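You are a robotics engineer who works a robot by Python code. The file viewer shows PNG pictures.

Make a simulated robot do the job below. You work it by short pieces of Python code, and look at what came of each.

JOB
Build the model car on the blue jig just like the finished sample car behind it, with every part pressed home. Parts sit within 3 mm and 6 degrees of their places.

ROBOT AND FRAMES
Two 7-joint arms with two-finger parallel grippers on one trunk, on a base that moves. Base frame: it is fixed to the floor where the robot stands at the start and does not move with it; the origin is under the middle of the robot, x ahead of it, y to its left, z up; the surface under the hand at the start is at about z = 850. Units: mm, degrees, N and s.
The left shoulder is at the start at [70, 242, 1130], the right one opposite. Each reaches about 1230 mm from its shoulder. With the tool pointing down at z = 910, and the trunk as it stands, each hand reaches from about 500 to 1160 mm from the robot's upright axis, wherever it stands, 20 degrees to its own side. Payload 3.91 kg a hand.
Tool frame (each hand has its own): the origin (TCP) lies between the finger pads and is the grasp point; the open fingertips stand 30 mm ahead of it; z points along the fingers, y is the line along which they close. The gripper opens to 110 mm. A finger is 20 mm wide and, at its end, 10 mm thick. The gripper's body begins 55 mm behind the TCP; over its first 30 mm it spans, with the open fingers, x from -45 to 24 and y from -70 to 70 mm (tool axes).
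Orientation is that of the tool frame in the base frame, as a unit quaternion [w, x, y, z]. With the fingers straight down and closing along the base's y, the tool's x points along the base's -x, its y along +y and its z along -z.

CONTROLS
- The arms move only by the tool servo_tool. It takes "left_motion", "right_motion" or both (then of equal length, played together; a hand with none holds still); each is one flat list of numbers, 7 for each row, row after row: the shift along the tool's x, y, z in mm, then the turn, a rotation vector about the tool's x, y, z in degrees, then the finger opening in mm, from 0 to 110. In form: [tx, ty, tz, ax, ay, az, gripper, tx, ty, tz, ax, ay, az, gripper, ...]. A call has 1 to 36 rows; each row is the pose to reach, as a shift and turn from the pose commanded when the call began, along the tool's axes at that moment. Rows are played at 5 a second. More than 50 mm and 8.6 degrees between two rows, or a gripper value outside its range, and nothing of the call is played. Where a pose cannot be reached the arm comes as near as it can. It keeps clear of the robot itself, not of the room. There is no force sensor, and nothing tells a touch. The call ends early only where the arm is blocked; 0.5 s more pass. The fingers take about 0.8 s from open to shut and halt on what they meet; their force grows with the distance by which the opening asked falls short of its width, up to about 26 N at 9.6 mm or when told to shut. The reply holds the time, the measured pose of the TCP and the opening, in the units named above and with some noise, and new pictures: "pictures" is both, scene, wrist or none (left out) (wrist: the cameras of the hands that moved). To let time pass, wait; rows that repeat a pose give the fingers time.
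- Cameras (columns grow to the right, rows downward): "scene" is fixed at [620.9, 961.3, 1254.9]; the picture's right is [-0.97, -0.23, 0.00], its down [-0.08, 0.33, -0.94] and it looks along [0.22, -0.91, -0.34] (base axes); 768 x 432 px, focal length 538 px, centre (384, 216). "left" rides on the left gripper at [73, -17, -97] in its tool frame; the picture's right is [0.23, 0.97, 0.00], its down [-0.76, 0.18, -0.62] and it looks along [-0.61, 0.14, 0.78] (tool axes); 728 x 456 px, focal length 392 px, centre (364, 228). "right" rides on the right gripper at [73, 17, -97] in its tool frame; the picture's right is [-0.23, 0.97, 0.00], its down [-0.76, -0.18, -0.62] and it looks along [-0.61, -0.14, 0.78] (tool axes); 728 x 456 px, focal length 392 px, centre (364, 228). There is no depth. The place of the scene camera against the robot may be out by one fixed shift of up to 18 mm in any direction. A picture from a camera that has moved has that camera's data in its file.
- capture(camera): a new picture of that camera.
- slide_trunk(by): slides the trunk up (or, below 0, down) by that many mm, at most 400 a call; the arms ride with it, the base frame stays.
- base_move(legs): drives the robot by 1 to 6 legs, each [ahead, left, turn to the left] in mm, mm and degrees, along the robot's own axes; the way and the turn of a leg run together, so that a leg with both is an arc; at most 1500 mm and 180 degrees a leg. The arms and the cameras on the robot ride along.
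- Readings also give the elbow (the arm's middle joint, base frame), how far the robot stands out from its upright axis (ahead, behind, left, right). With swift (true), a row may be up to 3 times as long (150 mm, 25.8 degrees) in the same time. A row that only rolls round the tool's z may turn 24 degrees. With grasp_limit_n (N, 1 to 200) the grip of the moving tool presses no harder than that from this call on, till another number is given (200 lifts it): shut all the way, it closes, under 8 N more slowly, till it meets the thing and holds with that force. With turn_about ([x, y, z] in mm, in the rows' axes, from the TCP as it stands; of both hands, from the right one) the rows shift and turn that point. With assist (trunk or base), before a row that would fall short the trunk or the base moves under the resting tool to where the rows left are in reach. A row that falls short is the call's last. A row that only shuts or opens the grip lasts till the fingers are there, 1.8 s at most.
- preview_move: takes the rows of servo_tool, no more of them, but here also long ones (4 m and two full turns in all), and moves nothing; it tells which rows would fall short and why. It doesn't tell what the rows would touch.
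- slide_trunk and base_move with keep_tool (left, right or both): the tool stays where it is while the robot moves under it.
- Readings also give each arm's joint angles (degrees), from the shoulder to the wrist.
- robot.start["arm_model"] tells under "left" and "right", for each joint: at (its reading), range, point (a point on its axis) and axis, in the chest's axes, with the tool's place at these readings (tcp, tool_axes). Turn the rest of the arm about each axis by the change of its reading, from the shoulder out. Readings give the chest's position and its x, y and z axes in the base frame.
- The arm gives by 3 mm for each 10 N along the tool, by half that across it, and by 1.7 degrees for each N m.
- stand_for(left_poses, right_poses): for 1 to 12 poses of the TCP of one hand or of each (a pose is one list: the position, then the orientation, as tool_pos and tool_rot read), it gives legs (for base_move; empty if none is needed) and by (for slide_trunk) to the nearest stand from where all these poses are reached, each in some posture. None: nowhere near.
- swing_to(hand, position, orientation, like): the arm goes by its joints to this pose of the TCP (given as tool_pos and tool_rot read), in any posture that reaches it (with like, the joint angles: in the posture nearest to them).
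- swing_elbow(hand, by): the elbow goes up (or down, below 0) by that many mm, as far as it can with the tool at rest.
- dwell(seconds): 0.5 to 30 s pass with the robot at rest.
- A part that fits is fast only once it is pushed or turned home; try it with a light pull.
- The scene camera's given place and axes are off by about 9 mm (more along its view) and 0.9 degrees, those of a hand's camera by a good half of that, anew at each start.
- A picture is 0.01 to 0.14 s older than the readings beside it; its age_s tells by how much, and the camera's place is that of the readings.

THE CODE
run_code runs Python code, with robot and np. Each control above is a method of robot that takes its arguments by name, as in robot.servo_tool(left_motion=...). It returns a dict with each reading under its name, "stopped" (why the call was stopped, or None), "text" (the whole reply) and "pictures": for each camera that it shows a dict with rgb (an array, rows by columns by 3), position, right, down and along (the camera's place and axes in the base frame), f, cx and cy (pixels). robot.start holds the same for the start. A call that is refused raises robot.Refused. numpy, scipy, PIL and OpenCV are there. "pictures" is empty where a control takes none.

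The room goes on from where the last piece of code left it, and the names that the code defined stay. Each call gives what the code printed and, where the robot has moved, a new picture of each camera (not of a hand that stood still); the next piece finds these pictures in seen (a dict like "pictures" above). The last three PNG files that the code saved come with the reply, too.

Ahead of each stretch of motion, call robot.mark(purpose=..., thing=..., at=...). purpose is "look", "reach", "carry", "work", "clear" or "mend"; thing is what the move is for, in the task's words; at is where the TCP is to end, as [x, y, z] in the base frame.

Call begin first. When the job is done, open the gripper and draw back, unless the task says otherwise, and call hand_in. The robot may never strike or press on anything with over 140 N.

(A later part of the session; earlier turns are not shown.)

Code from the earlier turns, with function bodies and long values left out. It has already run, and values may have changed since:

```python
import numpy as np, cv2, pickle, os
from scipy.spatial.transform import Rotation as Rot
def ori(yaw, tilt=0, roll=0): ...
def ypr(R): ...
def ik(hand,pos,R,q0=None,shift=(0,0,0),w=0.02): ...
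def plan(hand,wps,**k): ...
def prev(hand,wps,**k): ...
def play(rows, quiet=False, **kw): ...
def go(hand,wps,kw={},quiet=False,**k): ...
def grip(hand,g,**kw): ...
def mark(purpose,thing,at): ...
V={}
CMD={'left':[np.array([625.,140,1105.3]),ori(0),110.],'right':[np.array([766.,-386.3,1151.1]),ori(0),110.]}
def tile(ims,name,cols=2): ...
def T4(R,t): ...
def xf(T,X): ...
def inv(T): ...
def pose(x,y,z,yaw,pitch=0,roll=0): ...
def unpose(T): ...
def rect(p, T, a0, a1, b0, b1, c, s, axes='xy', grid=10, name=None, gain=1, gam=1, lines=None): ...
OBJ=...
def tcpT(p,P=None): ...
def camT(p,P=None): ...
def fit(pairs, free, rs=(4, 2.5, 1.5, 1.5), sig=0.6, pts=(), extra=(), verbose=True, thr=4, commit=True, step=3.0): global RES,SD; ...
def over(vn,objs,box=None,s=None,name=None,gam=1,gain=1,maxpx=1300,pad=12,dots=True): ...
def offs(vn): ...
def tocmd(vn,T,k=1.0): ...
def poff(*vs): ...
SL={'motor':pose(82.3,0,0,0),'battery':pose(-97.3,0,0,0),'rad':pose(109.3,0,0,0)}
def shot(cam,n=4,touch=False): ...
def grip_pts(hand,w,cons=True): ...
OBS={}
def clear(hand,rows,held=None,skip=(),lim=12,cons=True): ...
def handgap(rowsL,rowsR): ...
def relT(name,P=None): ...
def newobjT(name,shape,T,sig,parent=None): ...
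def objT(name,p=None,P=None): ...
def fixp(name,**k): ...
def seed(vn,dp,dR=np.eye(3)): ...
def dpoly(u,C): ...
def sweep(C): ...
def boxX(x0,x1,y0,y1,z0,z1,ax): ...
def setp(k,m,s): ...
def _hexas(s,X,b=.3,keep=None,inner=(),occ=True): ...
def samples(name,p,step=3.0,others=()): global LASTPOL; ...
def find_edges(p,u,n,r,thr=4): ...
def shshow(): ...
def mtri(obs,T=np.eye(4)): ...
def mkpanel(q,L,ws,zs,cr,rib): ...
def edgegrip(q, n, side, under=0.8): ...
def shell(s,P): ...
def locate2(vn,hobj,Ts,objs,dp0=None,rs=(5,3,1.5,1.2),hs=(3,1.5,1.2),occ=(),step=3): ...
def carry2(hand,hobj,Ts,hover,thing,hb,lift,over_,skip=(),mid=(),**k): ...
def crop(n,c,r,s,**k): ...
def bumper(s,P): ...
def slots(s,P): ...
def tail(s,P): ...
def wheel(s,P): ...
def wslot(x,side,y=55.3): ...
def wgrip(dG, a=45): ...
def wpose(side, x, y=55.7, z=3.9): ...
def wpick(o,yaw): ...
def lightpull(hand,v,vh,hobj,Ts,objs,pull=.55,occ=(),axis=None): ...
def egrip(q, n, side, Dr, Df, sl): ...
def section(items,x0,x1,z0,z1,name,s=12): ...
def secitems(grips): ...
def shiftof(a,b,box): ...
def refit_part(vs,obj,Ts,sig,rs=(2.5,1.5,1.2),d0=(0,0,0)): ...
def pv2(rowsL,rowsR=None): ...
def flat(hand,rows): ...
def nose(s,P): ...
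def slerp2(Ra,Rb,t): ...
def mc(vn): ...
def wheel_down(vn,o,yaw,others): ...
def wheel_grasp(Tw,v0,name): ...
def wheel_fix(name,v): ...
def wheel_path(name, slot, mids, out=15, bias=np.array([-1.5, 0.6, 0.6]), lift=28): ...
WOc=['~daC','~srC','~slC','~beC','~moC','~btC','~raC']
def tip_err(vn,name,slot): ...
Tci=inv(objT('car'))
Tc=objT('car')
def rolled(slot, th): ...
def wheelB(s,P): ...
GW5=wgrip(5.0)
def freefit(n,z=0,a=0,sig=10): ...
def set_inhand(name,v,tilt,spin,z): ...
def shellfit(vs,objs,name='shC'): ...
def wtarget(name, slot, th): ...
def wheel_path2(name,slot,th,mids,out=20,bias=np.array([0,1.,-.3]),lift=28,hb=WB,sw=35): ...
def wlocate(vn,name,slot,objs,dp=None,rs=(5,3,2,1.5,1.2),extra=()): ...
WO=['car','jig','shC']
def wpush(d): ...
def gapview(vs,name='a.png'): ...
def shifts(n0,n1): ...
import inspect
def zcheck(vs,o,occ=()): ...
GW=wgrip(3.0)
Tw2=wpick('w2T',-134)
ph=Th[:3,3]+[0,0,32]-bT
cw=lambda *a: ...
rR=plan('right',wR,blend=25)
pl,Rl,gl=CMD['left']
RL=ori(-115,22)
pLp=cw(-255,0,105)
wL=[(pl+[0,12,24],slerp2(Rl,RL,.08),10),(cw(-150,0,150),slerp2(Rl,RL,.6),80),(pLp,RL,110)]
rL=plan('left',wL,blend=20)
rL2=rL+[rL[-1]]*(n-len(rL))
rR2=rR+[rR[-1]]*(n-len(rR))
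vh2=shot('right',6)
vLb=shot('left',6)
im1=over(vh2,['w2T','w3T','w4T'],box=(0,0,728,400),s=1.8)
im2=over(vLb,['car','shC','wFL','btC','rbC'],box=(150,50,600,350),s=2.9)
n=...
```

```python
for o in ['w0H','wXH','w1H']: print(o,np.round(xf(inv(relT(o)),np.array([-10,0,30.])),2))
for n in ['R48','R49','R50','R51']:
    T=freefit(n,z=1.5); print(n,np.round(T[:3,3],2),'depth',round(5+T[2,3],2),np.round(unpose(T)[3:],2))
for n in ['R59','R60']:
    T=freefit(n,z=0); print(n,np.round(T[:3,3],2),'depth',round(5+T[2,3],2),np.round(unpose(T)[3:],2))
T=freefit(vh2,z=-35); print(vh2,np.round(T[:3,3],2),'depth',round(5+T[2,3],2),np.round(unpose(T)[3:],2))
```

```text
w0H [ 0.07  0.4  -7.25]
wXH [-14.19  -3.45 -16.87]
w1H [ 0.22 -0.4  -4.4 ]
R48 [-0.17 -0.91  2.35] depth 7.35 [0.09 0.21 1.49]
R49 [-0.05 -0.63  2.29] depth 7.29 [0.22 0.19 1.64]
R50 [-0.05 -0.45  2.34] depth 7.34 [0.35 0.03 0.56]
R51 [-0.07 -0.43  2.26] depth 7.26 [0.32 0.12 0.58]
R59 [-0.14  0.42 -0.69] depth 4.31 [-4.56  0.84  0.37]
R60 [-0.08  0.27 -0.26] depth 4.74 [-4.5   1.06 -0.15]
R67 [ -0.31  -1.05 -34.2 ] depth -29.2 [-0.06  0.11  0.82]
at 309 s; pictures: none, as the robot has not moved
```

```python
GW=wgrip(2.9)
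def wheel_down2(vn,o,yaw,others,adj=np.zeros(3)):
    Tw=wpick(o,yaw); T=Tw@GW; p,R=tocmd(vn,T); p=p+adj; print(np.round(p,1),np.round(ypr(R),1))
    mark('reach','wheel',p)
    go('right',[(p+[0,0,10],R,58,30),(p,R,58,10)],blend=5)
    v0=shot('right',6); T=freefit(v0,z=-1); print(v0,'wheel rel. grip',np.round(T[:3,3],2),'depth',round(5+T[2,3],2),np.round(unpose(T)[3:],2))
    return Tw,v0
Tw2,v20=wheel_down2(vh2,'w2T',-134,['w3T','w4T'])
```

```text
[ 523.9 -384.7  903.5] [-134.2  -45.1    0. ]
right at [ 522.8 -383.1  905. ] ypr [-134.48  -44.94   -0.15] w 57.4 | meas-cmd [-1.1   1.58  1.48] [-0.02  0.17 -0.16] q [70.9, 97.8, -85.6, 139.5, -96.1, 33.5, -5.0]
R68 wheel rel. grip [ 0.15  0.93 -2.99] depth 2.01 [0.16 1.17 0.74]
at 310 s; pictures: scene, right
```

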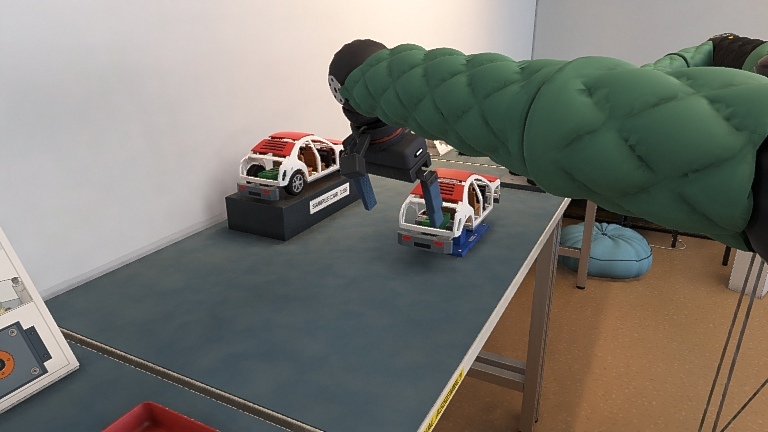

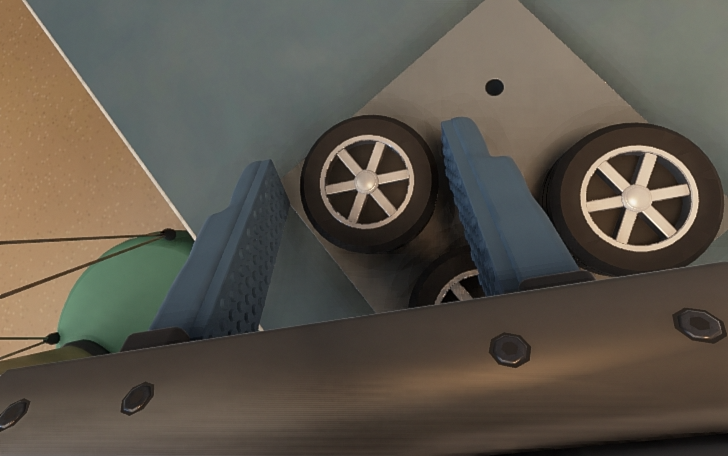

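```python
seed(v20,*offs(vh2)); fit({v20:['w2T','w3T','w4T']},['v_'+v20+'.'],rs=(3,2,1.2),step=1.5); poff(v20)
print('pad corner in wheel frame',np.round(xf(inv(Tw2)@tcpT(V[v20]),np.array([-10,0,30.])),2))
for z in(-3,-1,1):
    T=freefit(v20,z=z); print(np.round(T[:3,3],2),'depth',round(5+T[2,3],2),np.round(unpose(T)[3:],2))
im1=over(v20,['tmp'],box=(285,100,455,270),s=4.5)
freefit('R48',z=2); im2=over('R48',['tmp'],box=(285,100,455,270),s=4.5)
tile([im1,im2],'a.png',cols=2)
print([np.round(objT(o)[:3,3],2) for o in ['w1T','w2T','w3T','w4T']])
```

```text
R68/w2T 128/196 0.28 | R68/w3T 68/172 0.32 | R68/w4T 11/20 0.45
R68 true-cmd [-1.09  0.45  1.77] [-0.07  0.1   0.23]
pad corner in wheel frame [-0.17 -0.71 -2.51]
[-0.51  0.22 -3.85] depth 1.15 [-2.06 -4.88  5.97]
[ 0.15  0.93 -2.99] depth 2.01 [0.16 1.17 0.74]
[ 0.89  1.15 -0.66] depth 4.34 [-0.05  0.02  1.62]
[array([ 593.59, -389.03,  879.55]), array([ 533.21, -373.67,  879.5 ]), array([ 578.28, -449.37,  879.51]), array([ 518.15, -434.12,  879.5 ])]
at 310 s; pictures: a.png
```

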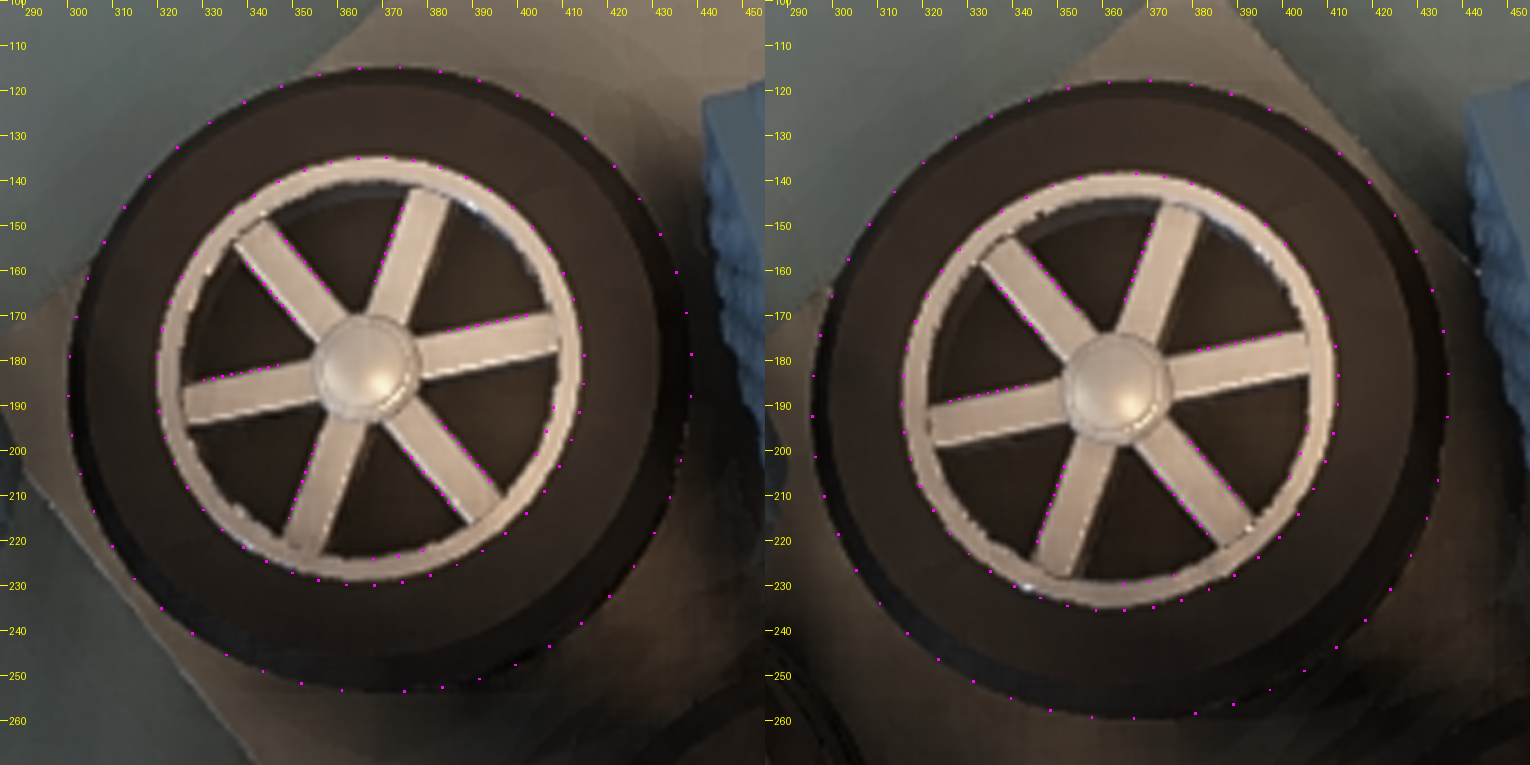

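```python
def freefit2(n,z=0,xy=(0,0),sig=.05,tilt=(0,0)):
    best=None
    for dx in(-1.2,0,1.2):
        for dy in(-1.2,0,1.2):
            T0=T4(Rot.from_rotvec(np.radians([-tilt[1],tilt[0],0])).as_matrix(),[xy[0]+dx,xy[1]+dy,z])
            newobjT('tmp',wheel,inv(GW5)@T0,(3,3,3,3,sig,sig),'tool'); OBJ['tmp']['fat']=0
            import io,contextlib; b=io.StringIO()
            with contextlib.redirect_stdout(b): fit({n:['tmp']},['tmp.'],rs=(4,3,2,1.5,1.2,1.2),step=1)
            s=b.getvalue().split(); k=int(s[1].split('/')[0]); T=GW5@relT('tmp')
            if best is None or k>best[0]: best=(k,s,T)
    newobjT('tmp',wheel,inv(GW5)@best[2],(3,3,3,3,sig,sig),'tool'); OBJ['tmp']['fat']=0
    T=best[2]; print(n,best[1],np.round(T[:3,3],2),'depth',round(5+T[2,3],2),np.round(unpose(T)[3:],2)); return T
T=freefit2(v20,z=-1,xy=(.5,1),sig=3); im1=over(v20,['tmp'],box=(285,100,455,270),s=4.5)
T=freefit2('R48',z=2,xy=(0,-1),sig=3); T=freefit2(vh2,z=-34,xy=(0,-1),sig=3)
seed(v20,offs(vh2)[0]+[-.7,.7,-.3],Rot.from_rotvec(mc(v20)[1],degrees=True).as_matrix()); fit({v20:['w2T','w3T','w4T']},['v_'+v20+'.'],rs=(6,4,3,2,1.2),step=1.5); poff(v20)
print('pad corner in wheel frame',np.round(xf(inv(Tw2)@tcpT(V[v20]),np.array([-10,0,30.])),2))
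im2=over(v20,['w2T','w3T','w4T'],box=(285,100,728,320),s=3)
tile([im1,im2],'a.png',cols=1)
```

```text
R68 ['R68/tmp', '250/251', '0.12'] [ 0.89  1.16 -0.67] depth 4.33 [-0.05  0.03  1.59]
R48 ['R48/tmp', '252/253', '0.15'] [-0.17 -0.91  2.36] depth 7.36 [0.09 0.21 1.47]
R67 ['R67/tmp', '217/219', '0.13'] [ -0.31  -1.05 -34.18] depth -29.18 [-0.06  0.1   0.8 ]
R68/w2T 199/199 0.32 | R68/w3T 161/173 0.47 | R68/w4T 23/25 0.68
R68 true-cmd [-2.12  0.31  0.82] [-0.16  0.06 -0.08]
pad corner in wheel frame [-0.68 -1.54 -3.47]
at 310 s; pictures: a.png
```

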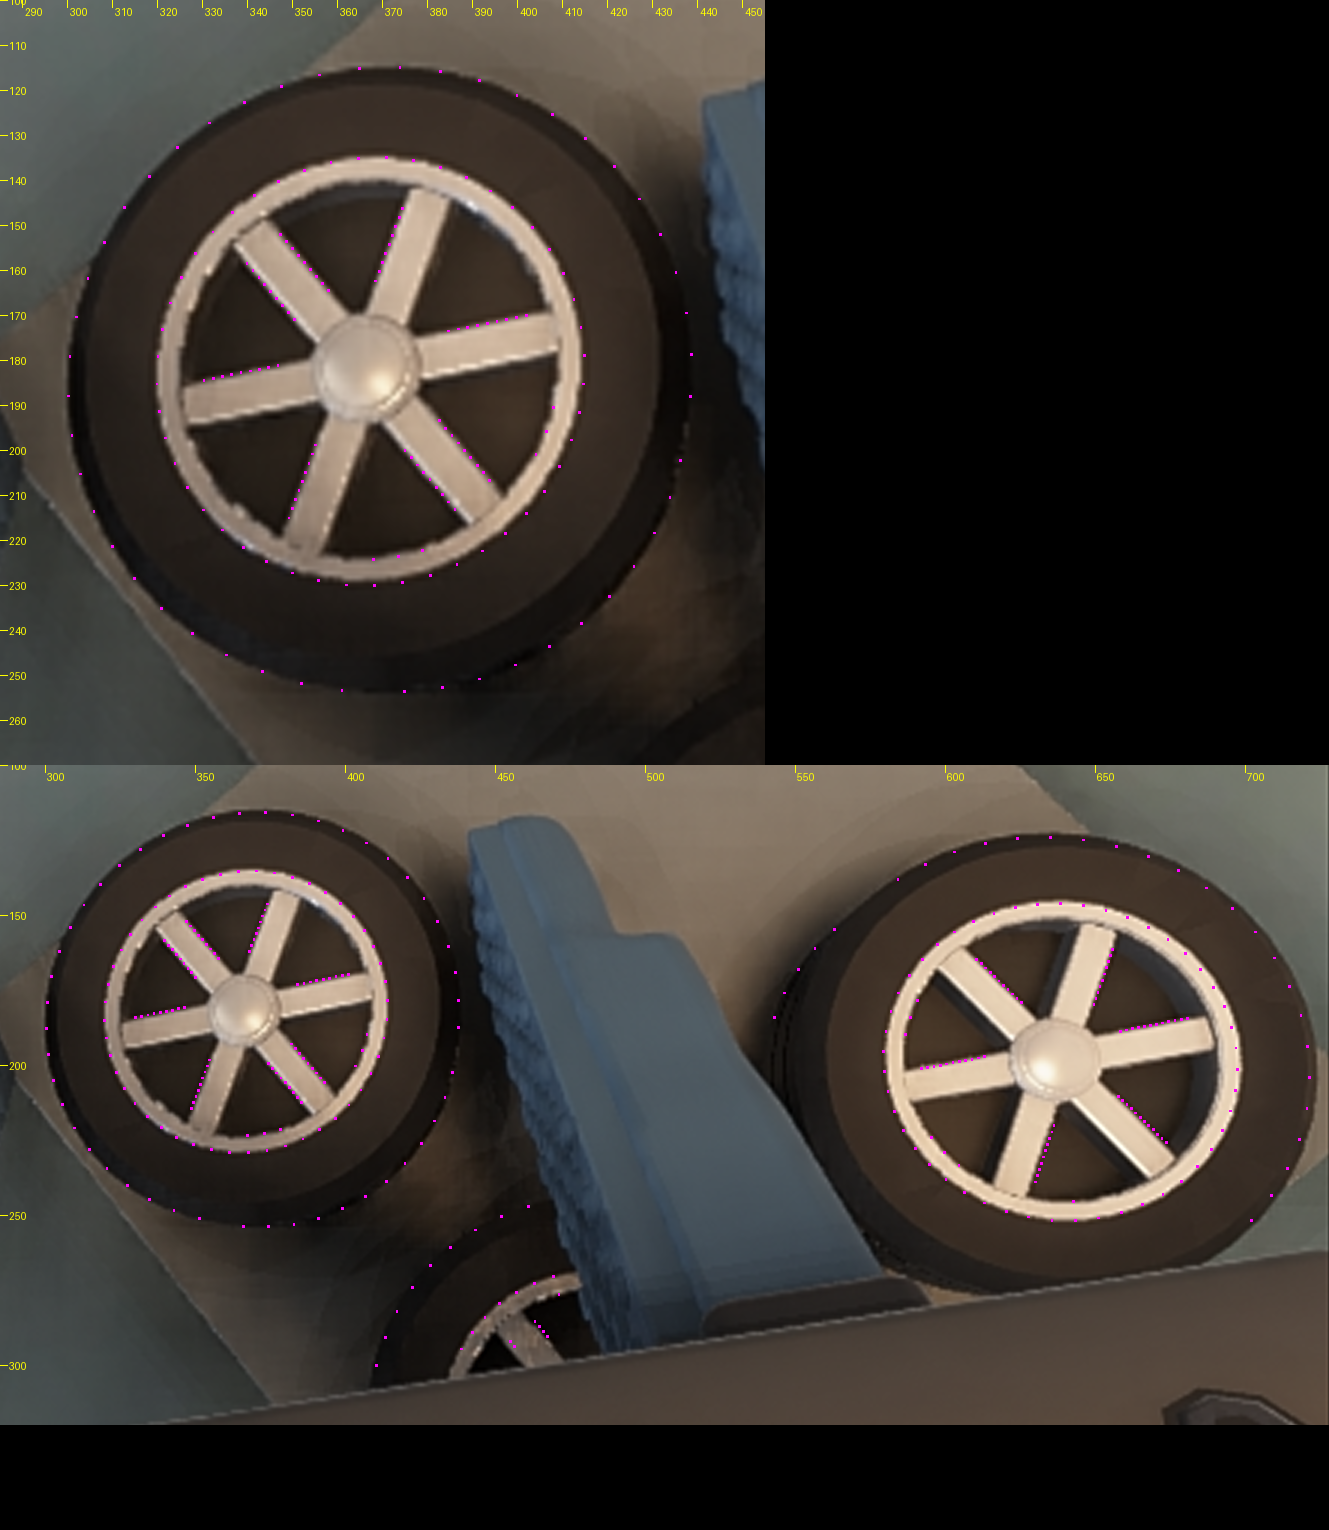

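```python
p0,R0_,g0=CMD['right']; d=Tw2[:3,:3]@np.array([.85,1.0,0]); print(d)
play({'right':[(p0+d,R0_,54)]},quiet=True)
grip('right',0,grasp_limit_n=200); v21=shot('right',6)
T=freefit2(v21,z=-.7,xy=(0,.3),sig=3)
```

```text
[1.30661252e+00 1.23546440e-01 6.76503070e-05]
right at [ 523.5 -383.8  905.4] ypr [-134.54  -45.06   -0.4 ] w 48.8 | meas-cmd [-1.71  0.76  1.88] [ 0.19  0.21 -0.04] q [70.9, 97.7, -85.5, 139.4, -95.8, 33.4, -5.2]
R69 ['R69/tmp', '241/243', '0.13'] [-0.03  0.6  -1.27] depth 3.73 [0.11 0.37 1.47]
at 311 s; pictures: scene, right
```

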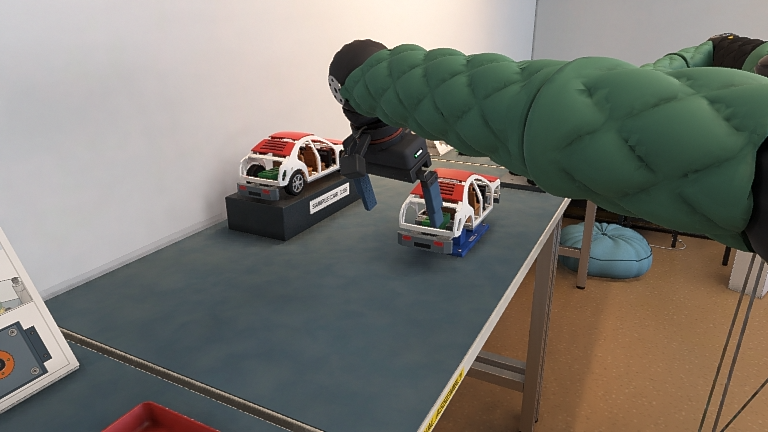

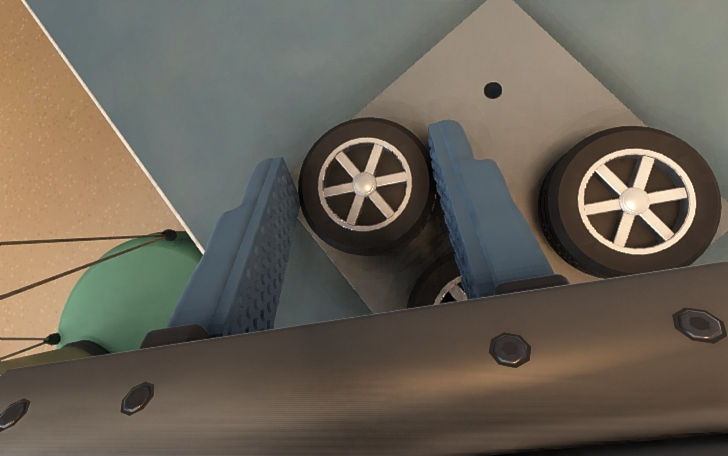

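```python
p0,R0_,g0=CMD['right']
mark('carry','wheel',xf(Tc,np.array([-80,100,12.])))
play({'right':[(p0+[0,0,2.5],R0_,0),(p0+[0,0,7],R0_,0)]})
v22=shot('right',6); T=freefit2(v22,z=-1.3,xy=(0,.6),sig=3)
```

```text
right at [ 522.7 -382.6  911.4] ypr [-134.62  -44.92   -0.48] w 48.8 | meas-cmd [-2.51  1.96  0.88] [ 0.13  0.35 -0.07] q [71.2, 97.8, -84.8, 139.6, -94.9, 34.2, -5.2]
R70 ['R70/tmp', '241/243', '0.12'] [-0.01  0.57 -1.16] depth 3.84 [0.08 0.16 1.43]
at 312 s; pictures: scene, right
```

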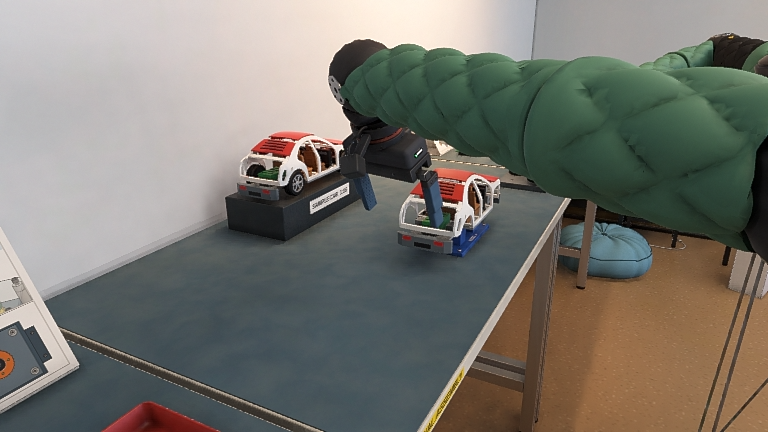

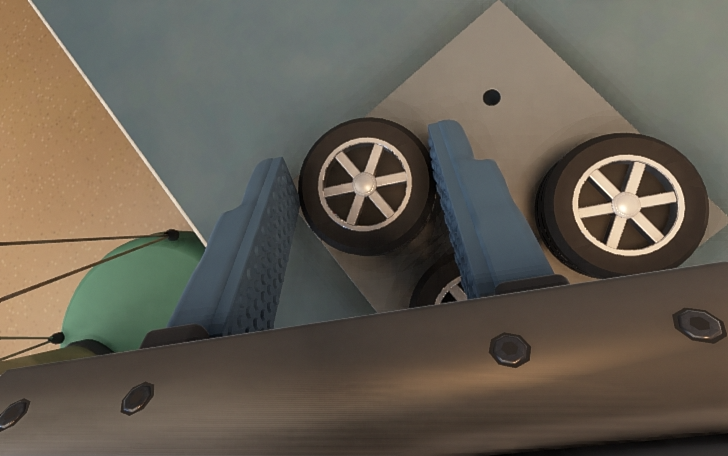

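```python
set_inhand('w2H',v22,(0,0),0,-1.2)
print({k:(type(v),getattr(v,'shape',None)) for k,v in OBS.items()})
print({k:(v.min(0).round(),v.max(0).round()) for k,v in grip_pts('right',49).items()})
bF=np.array([-.5,-.3,-.3])
rows,pT,RT,nW=wheel_path2('w2H','wRL',60,[((300,30,62),.45),((170,106,38),.95),((60,112,24),1)],out=20,bias=bF,lift=24,sw=33.5)
```

```text
R70/w2H 242/243 0.21
in hand [-0.03  0.63 -1.17] depth 3.83 tip [-3.000e-02  6.300e-01 -3.077e+01]
{'table': (<class 'tuple'>, None), 'pedestal': (<class 'tuple'>, None), 'sample': (<class 'tuple'>, None), 'wall': (<class 'tuple'>, None), 'car': (<class 'tuple'>, None), 'tray': (<class 'tuple'>, None)}
{'housing': (array([-24., -56., -96.]), array([ 24.,  56., -55.])), 'back': (array([ -45.,  -55., -100.]), array([-24.,  55., -55.])), 'flange': (array([ -38.,  -38., -150.]), array([ 38.,  38., -96.])), 'wrist': (array([ -45.,  -45., -235.]), array([  45.,   45., -150.])), 'camera': (array([  58.,   -3., -132.]), array([100.,  37., -86.])), 'fingers': (array([-10., -40., -55.]), array([10., 40., 30.]))}
spoke error 0.0
(22, 'every row is in reach') [-80.7  80.2  12.1] [-153.2   20.6  -67.7]
clearance (41 rows): {('held', 'tray'): (13.0, 0), ('held', 'car'): (0.6, 40), ('fingers', 'car'): (14.8, 40), ('camera', 'pedestal'): (1.9, 36), ('camera', 'sample'): (17.3, 36), ('wrist', 'pedestal'): (8.8, 36), ('wrist', 'sample'): (-16.9, 36), ('fingers', 'table'): (21.0, 40)}
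clearance (37 rows): {('held', 'tray'): (2.8, 0), ('held', 'car'): (-2.6, 22), ('camera', 'pedestal'): (1.9, 36), ('wrist', 'sample'): (-16.9, 36), ('wrist', 'pedestal'): (8.8, 36)}
hand gap 137.0
[390.0, -71.0, -3.0] [380.0, -61.0, 11.0] [360.0, -44.0, 16.0] [340.0, -26.0, 22.0] [320.0, -9.0, 28.0] [300.0, 9.0, 34.0] [279.0, 24.0, 38.0] [256.0, 34.0, 35.0] [233.0, 44.0, 33.0] [210.0, 55.0, 32.0] [187.0, 67.0, 30.0] [164.0, 78.0, 29.0] [128.0, 84.0, 26.0] [84.0, 86.0, 21.0] [46.0, 87.0, 17.0] [19.0, 88.0, 14.0] [-6.0, 88.0, 12.0] [-30.0, 88.0, 10.0] [-55.0, 89.0, 8.0] [-79.0, 89.0, 6.0] [-94.0, 83.0, 5.0] [-94.0, 76.0, 5.0]
at 312 s; pictures: scene
```

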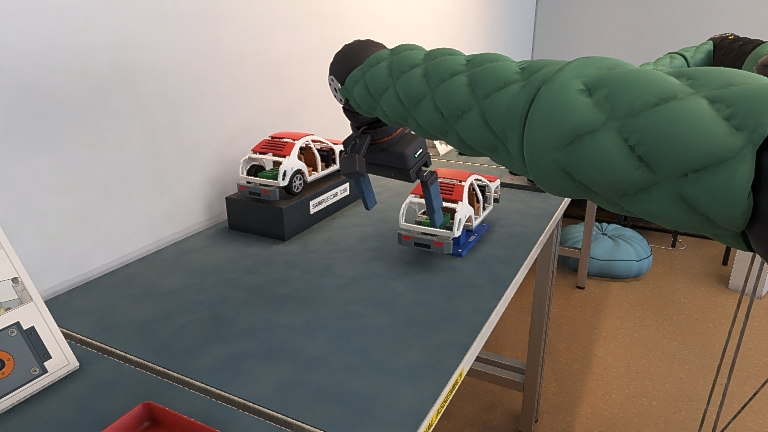

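```python
for k,v in OBS.items():
    T=v[0]; print(k,np.round(unpose(Tci@T),1) if np.shape(T)==(4,4) else T,v[1:])
def posecheck(name,slot,th,outs=(35,20,4,0),g=49,hand='right',held=True):
    p,R,n,sp=wtarget(name,slot,th) if th>=0 else wtarget_n(name,slot,th)
    print('theta',th,'spoke',round(sp,1),np.round(ypr(R)),np.round(xf(Tci,p)))
    for o in outs:
        print('  out',o,end=' '); clear(hand,[(p+n*o,R,g)],lim=30,cons=False,skip=('car',))
    q=ik(hand,p+n*20,R); print('  ik',np.round(q[0]),round(q[1],2),np.round([xf(Tci,a) for a in q[2][3:]]).tolist())
def rolled(slot,th):
    c=sorted((SL[slot]@pose(0,0,0,a) for a in (th,-th)),key=lambda T:(T@GW5)[0,3]); return c[-1] if th>=0 else c[0]
wtarget_n=wtarget
for th in (60,30,0,-30,-60): posecheck('w2H','wRL',th)
```

```text
table [ 1.574e+02 -6.806e+02 -5.000e+01  1.041e+02  1.000e-01  0.000e+00] ([(-2000, 2000, -2000, 2000, -100, 0)],)
pedestal [-3.200e+00  3.492e+02 -5.220e+01 -1.000e-01  0.000e+00 -1.000e-01] ([(-160, 160, -71, 71, 0, 69)],)
sample [ 1.500e+00  3.497e+02  3.880e+01 -1.000e-01  0.000e+00 -1.000e-01] ([(-157, 140, -49, 49, -15, 8), (-144, 126, -56, 56, -24, 40), (-140, 118, -56, 56, 0, 53), (-122, 60, -52, 52, 50, 80), (-90, 25, -46, 46, 80, 88)],)
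wall [-3.200e+00  3.492e+02 -5.220e+01 -1.000e-01  0.000e+00 -1.000e-01] ([(-2000, 2000, 116.5, 300, 0, 1000)],)
car [0. 0. 0. 0. 0. 0.] ([(-145, 128, -56, 56, -50, 0), (-125, -68, -38, 38, 0, 24), (65, 100, -38, 38, 0, 14), (65, 100, -16, 16, 0, 30), (-40, 50, -52, 52, 0, 9), (103, 117, -30, 30, 0, 9.5), (106.5, 113, -26, 26, 0, 28), (41.5, 51.5, -42, 42, 0, 40), (30, 42, 12, 36, 17, 42), (4.5, 38.5, -6, 6, 0, 20.5), (18, 25, -3.5, 3.5, 0, 31), (-51.5, -20, -40, 40, 0, 16), (-51.5, -43, -40, 40, 0, 58), (-3.7, 27.3, -40, -8, 0, 16), (-8, 4.3, -40, -8, 16, 58), (-3.7, 27.3, 8, 40, 0, 16), (-8, 4.3, 8, 40, 16, 58), (-143, 126, -56, 56, 0, 48), (-112, 57, -52, 52, 48, 60), (-92, 40, -47, 47, 60, 72), (-76, 20, -42, 42, 72, 83.5), (-157, -144, -49, 49, -15, 8), (67, 117, -53, 53, 40, 53), (-104, -69, -48, 48, 60, 84), (-59, -2, -38, 38, 80, 88), (127, 140, -49, 49, -15, 8)],)
tray [ 4.215e+02 -4.130e+01 -5.150e+01  8.980e+01  1.000e-01  0.000e+00] ([(-61, 61, -61, 61, 0, 31)],)
theta 60 spoke 0.0 [-153.   21.  -68.] [-81.  80.  12.]
  out 35 clearance (1 rows): {('housing', 'table'): (27.7, 0), ('wrist', 'pedestal'): (6.9, 0), ('wrist', 'sample'): (-18.5, 0), ('camera', 'table'): (28.4, 0), ('camera', 'pedestal'): (0.3, 0), ('camera', 'sample'): (15.7, 0), ('fingers', 'table'): (21.0, 0)}
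  out 20 clearance (1 rows): {('housing', 'table'): (27.7, 0), ('wrist', 'pedestal'): (13.8, 0), ('wrist', 'sample'): (-3.5, 0), ('camera', 'table'): (28.4, 0), ('camera', 'pedestal'): (15.3, 0), ('fingers', 'table'): (21.0, 0)}
  out 4 clearance (1 rows): {('housing', 'table'): (27.6, 0), ('wrist', 'pedestal'): (21.0, 0), ('wrist', 'sample'): (12.5, 0), ('camera', 'table'): (28.3, 0), ('fingers', 'table'): (21.0, 0)}
  out 0 clearance (1 rows): {('housing', 'table'): (27.6, 0), ('wrist', 'pedestal'): (22.5, 0), ('wrist', 'sample'): (16.5, 0), ('camera', 'table'): (28.3, 0), ('fingers', 'table'): (20.9, 0)}
  ik [ 73.  26. -78.  76. -38.  78.  27.] 0.01 [[461.0, -38.0, 90.0], [336.0, 68.0, 82.0], [36.0, 226.0, 85.0], [2.0, 188.0, 66.0]]
theta 30 spoke -30.0 [-168.   38.  -39.] [-86.  80.  17.]
  out 35 clearance (1 rows): {('wrist', 'sample'): (-6.7, 0), ('camera', 'pedestal'): (2.8, 0), ('camera', 'sample'): (15.6, 0), ('fingers', 'table'): (28.7, 0)}
  out 20 clearance (1 rows): {('wrist', 'sample'): (0.8, 0), ('camera', 'pedestal'): (15.6, 0), ('fingers', 'table'): (28.7, 0)}
  out 4 clearance (1 rows): {('wrist', 'sample'): (16.8, 0), ('fingers', 'table'): (28.7, 0)}
  out 0 clearance (1 rows): {('wrist', 'sample'): (20.8, 0), ('fingers', 'table'): (28.6, 0)}
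  ik [ 82.  22. -87.  73. -45.  87.  50.] 0.01 [[418.0, -18.0, 164.0], [289.0, 83.0, 153.0], [-18.0, 226.0, 140.0], [-38.0, 188.0, 106.0]]
theta 0 spoke 0.0 [166.  45.   0.] [-94.  80.  19.]
  out 35 clearance (1 rows): {('wrist', 'sample'): (14.9, 0), ('camera', 'pedestal'): (18.9, 0), ('camera', 'sample'): (15.7, 0)}
  out 20 clearance (1 rows): {('wrist', 'sample'): (25.2, 0), ('camera', 'pedestal'): (29.6, 0)}
  out 4 clearance (1 rows): {}
  out 0 clearance (1 rows): {}
  ik [ 88.  14. -95.  66. -48. 103.  68.] 0.02 [[343.0, -14.0, 210.0], [214.0, 86.0, 194.0], [-93.0, 226.0, 160.0], [-93.0, 188.0, 121.0]]
theta -30 spoke -30.0 [139.  38.  39.] [-101.   80.   18.]
  out 35 clearance (1 rows): {('wrist', 'sample'): (17.6, 0), ('camera', 'pedestal'): (15.4, 0), ('camera', 'sample'): (15.8, 0), ('fingers', 'table'): (28.7, 0)}
  out 20 clearance (1 rows): {('wrist', 'sample'): (28.0, 0), ('camera', 'pedestal'): (25.2, 0), ('fingers', 'table'): (28.7, 0)}
  out 4 clearance (1 rows): {('fingers', 'table'): (28.7, 0)}
  out 0 clearance (1 rows): {('fingers', 'table'): (28.7, 0)}
  ik [  97.    2. -119.   55.  -37.  115.   76.] 0.03 [[235.0, -33.0, 284.0], [115.0, 72.0, 247.0], [-168.0, 226.0, 140.0], [-148.0, 188.0, 106.0]]
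theta -60 spoke 0.0 [125.  21.  68.] [-106.   80.   12.]
  out 35 clearance (1 rows): {('housing', 'table'): (27.7, 0), ('camera', 'pedestal'): (5.1, 0), ('camera', 'sample'): (15.9, 0), ('fingers', 'table'): (21.1, 0)}
  out 20 clearance (1 rows): {('housing', 'table'): (27.7, 0), ('camera', 'pedestal'): (16.3, 0), ('fingers', 'table'): (21.0, 0)}
  out 4 clearance (1 rows): {('housing', 'table'): (27.6, 0), ('fingers', 'table'): (21.0, 0)}
  out 0 clearance (1 rows): {('housing', 'table'): (27.6, 0), ('fingers', 'table'): (21.0, 0)}
  ik [ 107.   -9. -147.   58.  -21.  115.   81.] 59.91 [[147.0, -79.0, 354.0], [37.0, 26.0, 292.0], [-194.0, 191.0, 105.0], [-163.0, 154.0, 78.0]]
at 312 s; pictures: none, as the robot has not moved
```

```python
rows,pT,RT,nW=wheel_path2('w2H','wRL',0,[((320,25,70),.42),((190,114,62),.97),((40,117,42),1)],out=19,bias=bF,lift=26,sw=35.5)
```

```text
spoke error 0.0
(25, 'every row is in reach') [-93.5  80.2  19.5] [165.9  44.9   0. ]
clearance (47 rows): {('held', 'tray'): (15.1, 0), ('held', 'car'): (-0.4, 46), ('camera', 'sample'): (13.7, 32), ('wrist', 'sample'): (15.7, 42), ('camera', 'pedestal'): (19.8, 42), ('fingers', 'car'): (13.8, 46)}
clearance (42 rows): {('held', 'tray'): (4.4, 0), ('held', 'car'): (4.1, 28)}
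hand gap 88.0
[390.0, -71.0, -3.0] [385.0, -63.0, 13.0] [372.0, -47.0, 18.0] [359.0, -31.0, 23.0] [345.0, -15.0, 29.0] [332.0, 1.0, 35.0] [319.0, 16.0, 41.0] [303.0, 27.0, 42.0] [286.0, 37.0, 42.0] [269.0, 46.0, 42.0] [252.0, 56.0, 42.0] [234.0, 65.0, 43.0] [216.0, 75.0, 44.0] [198.0, 86.0, 46.0] [166.0, 91.0, 43.0] [122.0, 91.0, 38.0] [78.0, 92.0, 32.0] [39.0, 92.0, 27.0] [13.0, 92.0, 23.0] [-12.0, 92.0, 19.0] [-36.0, 92.0, 14.0] [-60.0, 92.0, 10.0] [-84.0, 91.0, 6.0] [-94.0, 82.0, 5.0] [-94.0, 75.0, 5.0]
at 312 s; pictures: scene
```

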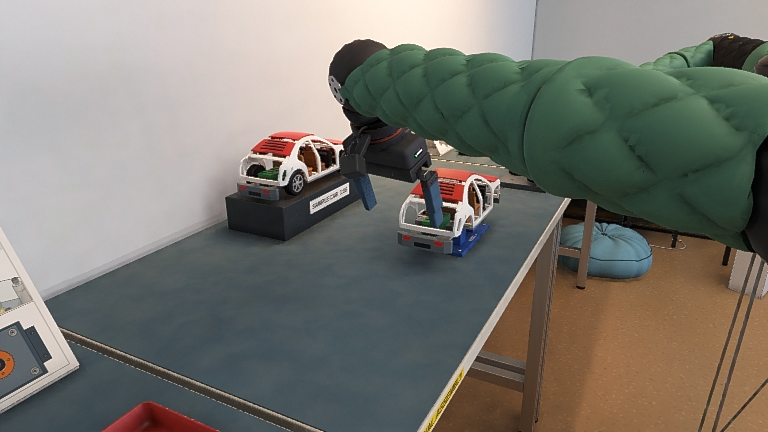

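```python
mark('carry','wheel',pT)
r=play({'right':rows})
v23=shot('right',6); vL2=shot('left',6)
T=freefit2(v23,z=-1.2,xy=(0,.6),sig=3)
seed(v23,mc(v23)[0]+[0,-1,-.6],Rot.from_rotvec(mc(v23)[1],degrees=True).as_matrix())
im1=over(v23,['car','jig','shC','w2H']+WOc,box=(0,60,728,380),s=2)
tile([im1],'a.png',cols=1)
```

```text
right at [817.   54.5 921.7] ypr [165.55  44.88   0.38] w 48.8 | meas-cmd [-0.7   0.18  0.66] [-0.24  0.08 -0.13] q [87.2, 15.6, -93.4, 67.8, -50.0, 102.5, 69.4]
R71 ['R71/tmp', '243/243', '0.21'] [-0.04  0.83 -1.45] depth 3.55 [0.14 0.32 0.72]
at 318 s; pictures: scene, right, a.png
```

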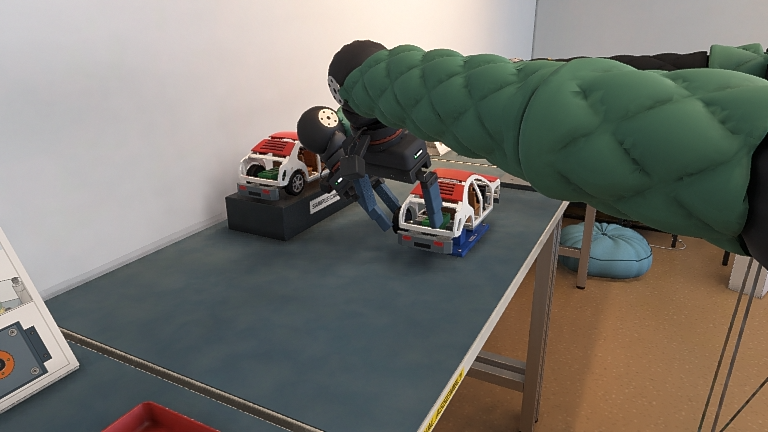

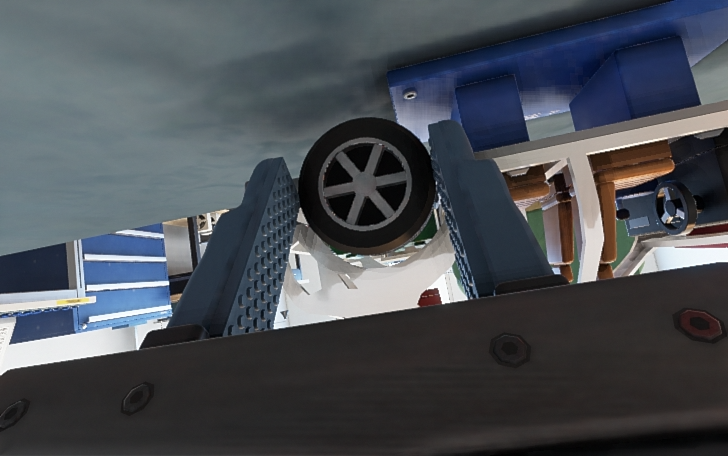

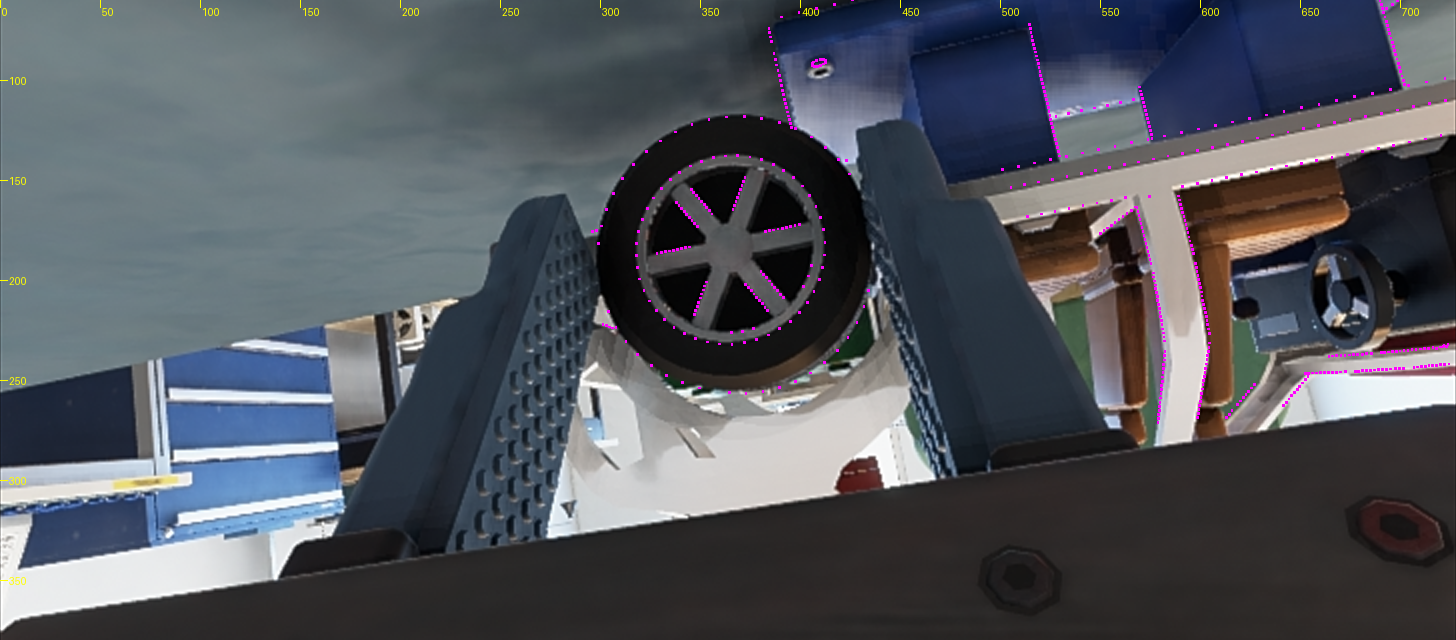

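```python
set_inhand('w2H',v23,(0,0),0,-1.3)
f,t=wlocate(v23,'w2H','wRL',WO)
seed(vL2,mc(vL2)[0]+[0,0,0],Rot.from_rotvec(mc(vL2)[1],degrees=True).as_matrix())
fit({vL2:['car','rbC','btC','~shC','~lvC','~rfC']},['v_'+vL2+'.'],rs=(4,2.5,1.5,1.2),step=1.5); poff(vL2)
Tw=tcpT(V[v23])@relT('w2H')
newobjT('w2C',wheel,Tci@Tw,(2,2,2,.02,3,3),'car'); OBJ['w2C']['fat']=0
im1=over(v23,['car','jig','shC','w2H']+WOc,box=(280,30,728,330),s=3)
im2=over(vL2,['car','rbC','btC','w2C','~shC'],box=(380,150,520,280),s=7)
tile([im1,im2],'a.png',cols=1)
```

```text
R71/w2H 242/243 0.26
in hand [-0.05  0.85 -1.41] depth 3.59 tip [ -0.05   0.86 -31.01]
R71/car 33/34 0.30 | R71/jig 149/162 0.11 | R71/shC 217/254 0.28
R71 true-cmd [-0.28 -1.02 -0.31] [-0.32 -0.24 -0.  ]
face-slot (car XYZ) [ 0.69 19.23 -0.37] tip X,Z [ 0.69 -0.53]
L96/car 151/210 0.39 | L96/rbC 240/241 0.24 | L96/btC 79/94 0.35
L96 true-cmd [-2.41  2.32 -0.43] [ 0.34 -0.22 -0.4 ]
at 318 s; pictures: a.png
```

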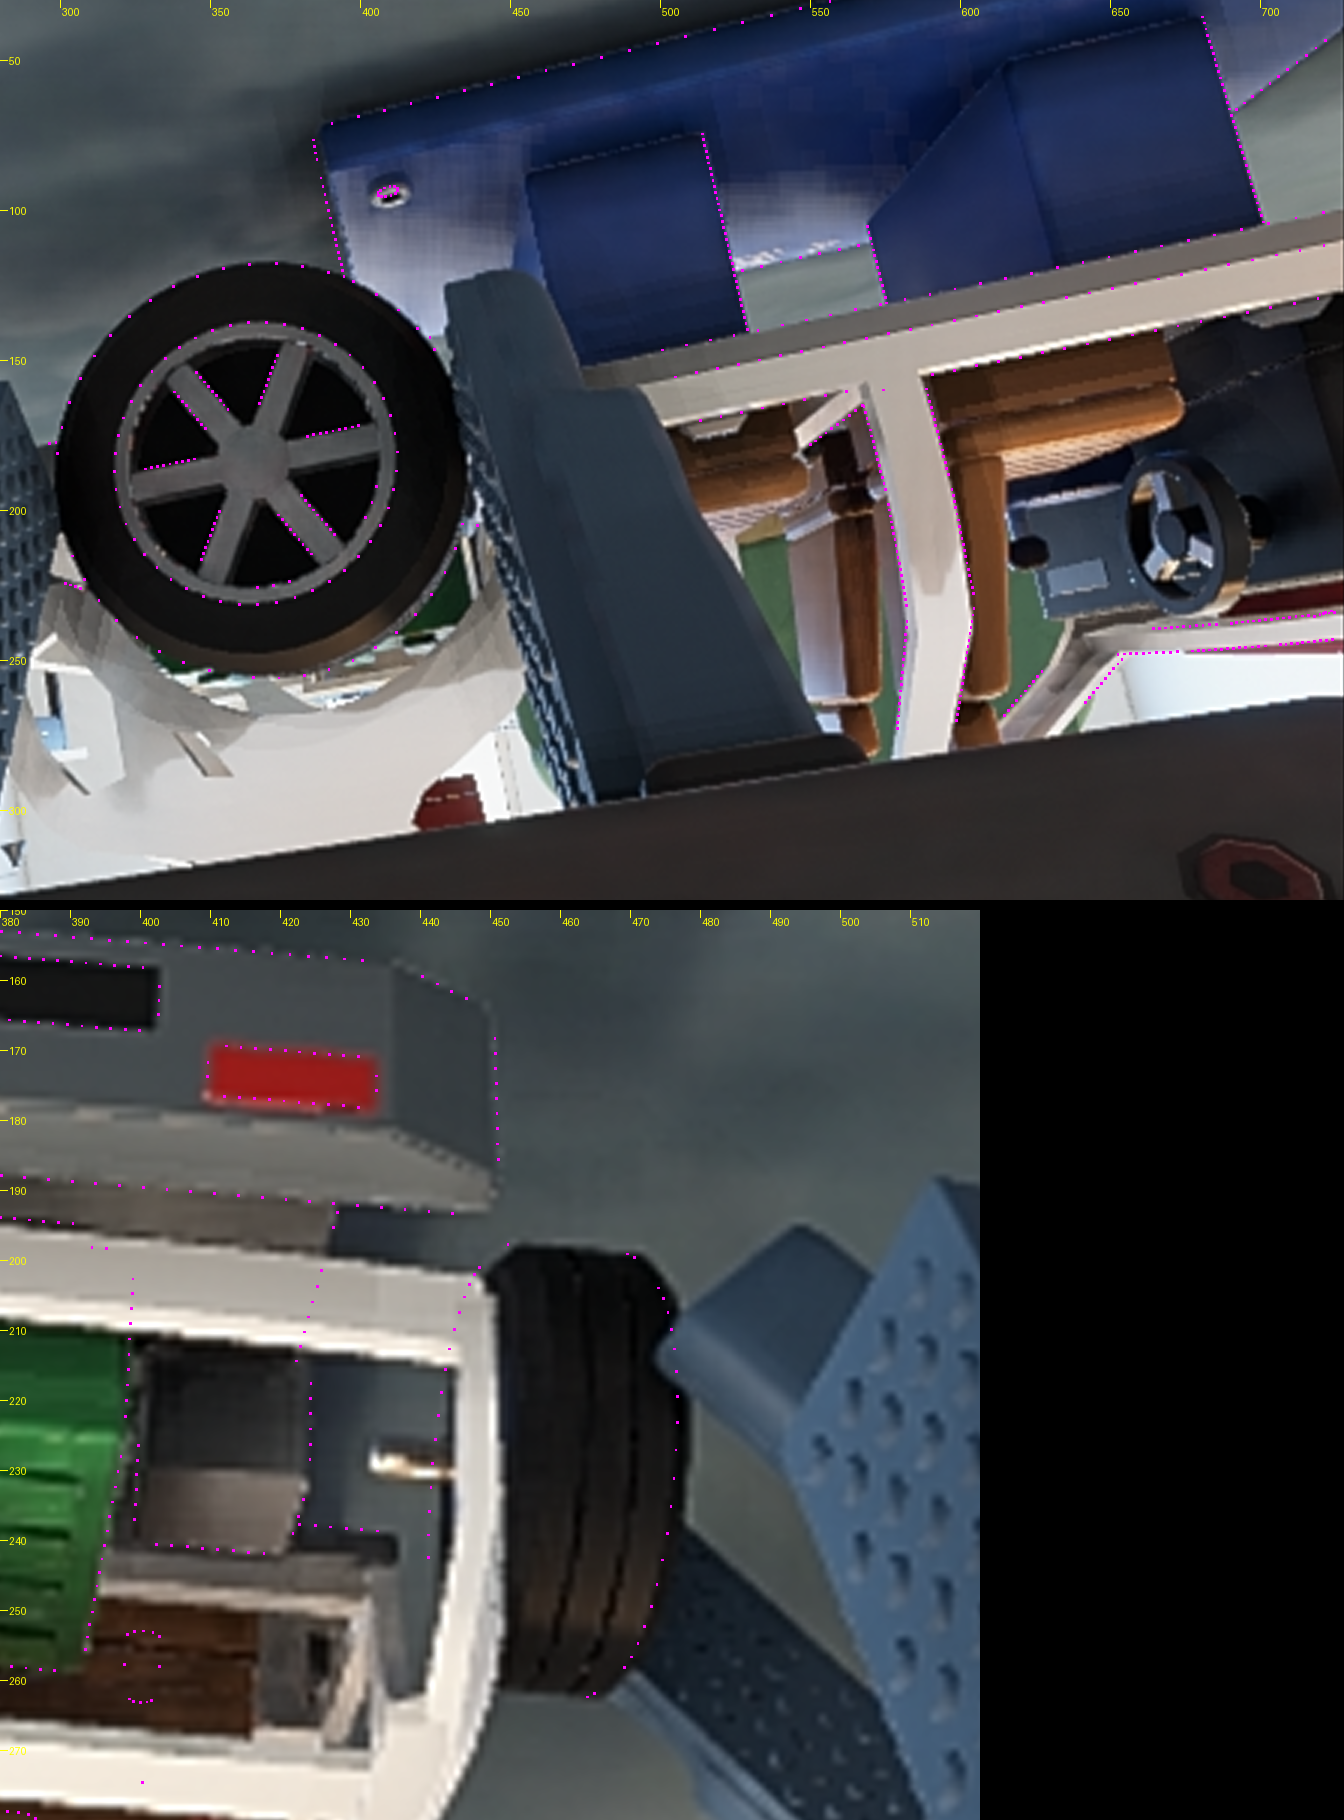

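```python
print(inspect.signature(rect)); 
def axleview(vn,slot,name=None,s=14,a0=25,a1=85,h=30,gam=.7):
    # plane through the hub's axis, square to the line of sight; a = car |Y|, b = across
    S=Tc@SL[slot]; c=Tc@np.array([SL[slot][0,3],0,SL[slot][2,3],1]); cam=camT(vn)[:3,3] if 'camT' in globals() else None
    return c
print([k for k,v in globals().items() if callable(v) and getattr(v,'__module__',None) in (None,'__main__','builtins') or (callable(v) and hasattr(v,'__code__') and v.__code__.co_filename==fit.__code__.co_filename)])
print(V[vL2].keys())
```

```text
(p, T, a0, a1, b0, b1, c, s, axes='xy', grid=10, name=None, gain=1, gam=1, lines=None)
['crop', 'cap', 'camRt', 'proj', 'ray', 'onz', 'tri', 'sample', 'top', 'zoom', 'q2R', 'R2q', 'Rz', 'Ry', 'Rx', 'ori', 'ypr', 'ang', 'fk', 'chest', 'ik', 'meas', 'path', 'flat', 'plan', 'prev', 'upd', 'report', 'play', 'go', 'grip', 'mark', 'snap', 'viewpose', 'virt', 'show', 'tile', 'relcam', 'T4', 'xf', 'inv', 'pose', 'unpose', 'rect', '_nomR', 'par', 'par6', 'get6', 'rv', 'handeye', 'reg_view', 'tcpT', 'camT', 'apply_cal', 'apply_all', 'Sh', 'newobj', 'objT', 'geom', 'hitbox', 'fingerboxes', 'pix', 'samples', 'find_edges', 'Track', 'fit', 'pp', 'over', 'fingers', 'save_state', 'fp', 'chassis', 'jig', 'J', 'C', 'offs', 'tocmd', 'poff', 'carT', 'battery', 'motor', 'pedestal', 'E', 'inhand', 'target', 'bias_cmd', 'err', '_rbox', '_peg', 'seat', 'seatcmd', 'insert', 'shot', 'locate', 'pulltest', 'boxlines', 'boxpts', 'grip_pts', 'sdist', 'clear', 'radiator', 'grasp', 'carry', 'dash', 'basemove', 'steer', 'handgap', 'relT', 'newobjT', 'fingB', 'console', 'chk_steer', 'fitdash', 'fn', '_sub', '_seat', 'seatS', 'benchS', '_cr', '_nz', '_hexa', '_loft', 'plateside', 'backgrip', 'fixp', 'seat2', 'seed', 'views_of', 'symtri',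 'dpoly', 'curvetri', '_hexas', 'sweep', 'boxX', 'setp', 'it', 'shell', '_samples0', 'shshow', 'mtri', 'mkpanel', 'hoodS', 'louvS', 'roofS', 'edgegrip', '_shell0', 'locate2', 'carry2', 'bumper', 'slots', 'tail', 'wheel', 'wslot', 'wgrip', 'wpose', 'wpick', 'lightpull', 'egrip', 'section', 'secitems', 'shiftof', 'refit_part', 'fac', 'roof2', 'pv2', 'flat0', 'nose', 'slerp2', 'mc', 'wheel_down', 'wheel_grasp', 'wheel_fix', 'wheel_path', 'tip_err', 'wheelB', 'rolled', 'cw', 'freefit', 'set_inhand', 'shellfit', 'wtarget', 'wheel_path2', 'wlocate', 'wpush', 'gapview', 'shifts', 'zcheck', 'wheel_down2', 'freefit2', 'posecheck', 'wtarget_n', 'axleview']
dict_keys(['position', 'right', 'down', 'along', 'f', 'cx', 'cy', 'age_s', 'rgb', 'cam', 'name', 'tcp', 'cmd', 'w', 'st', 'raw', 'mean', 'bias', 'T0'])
at 318 s; pictures: none, as the robot has not moved
```

```python
def axleview(vn,slot,s=16,a0=22,a1=85,h=30,gam=.75):
    sg=1 if slot[-1]=='L' else -1
    c=xf(Tc,np.array([SL[slot][0,3],0,SL[slot][2,3]])); cam=np.array(V[vn]['position']); y=Tc[:3,1]*sg
    z=cam-c; z-=y*(z@y); z/=np.linalg.norm(z); u=np.cross(z,y)
    if u[2]<0: u=-u; z=-z
    T=T4(np.c_[y,u,z],c)
    return rect(V[vn],T,a0,a1,-h,h,0,s,grid=5,gam=gam),T
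im,Tv=axleview(vL2,'wRL'); im.save('a.png'); print(np.round(Tci[:3,:3]@Tv[:3,:3],2))
```

```text
[[ 0.    0.51  0.86]
 [ 1.    0.    0.  ]
 [-0.    0.86 -0.51]]
at 318 s; pictures: a.png
```

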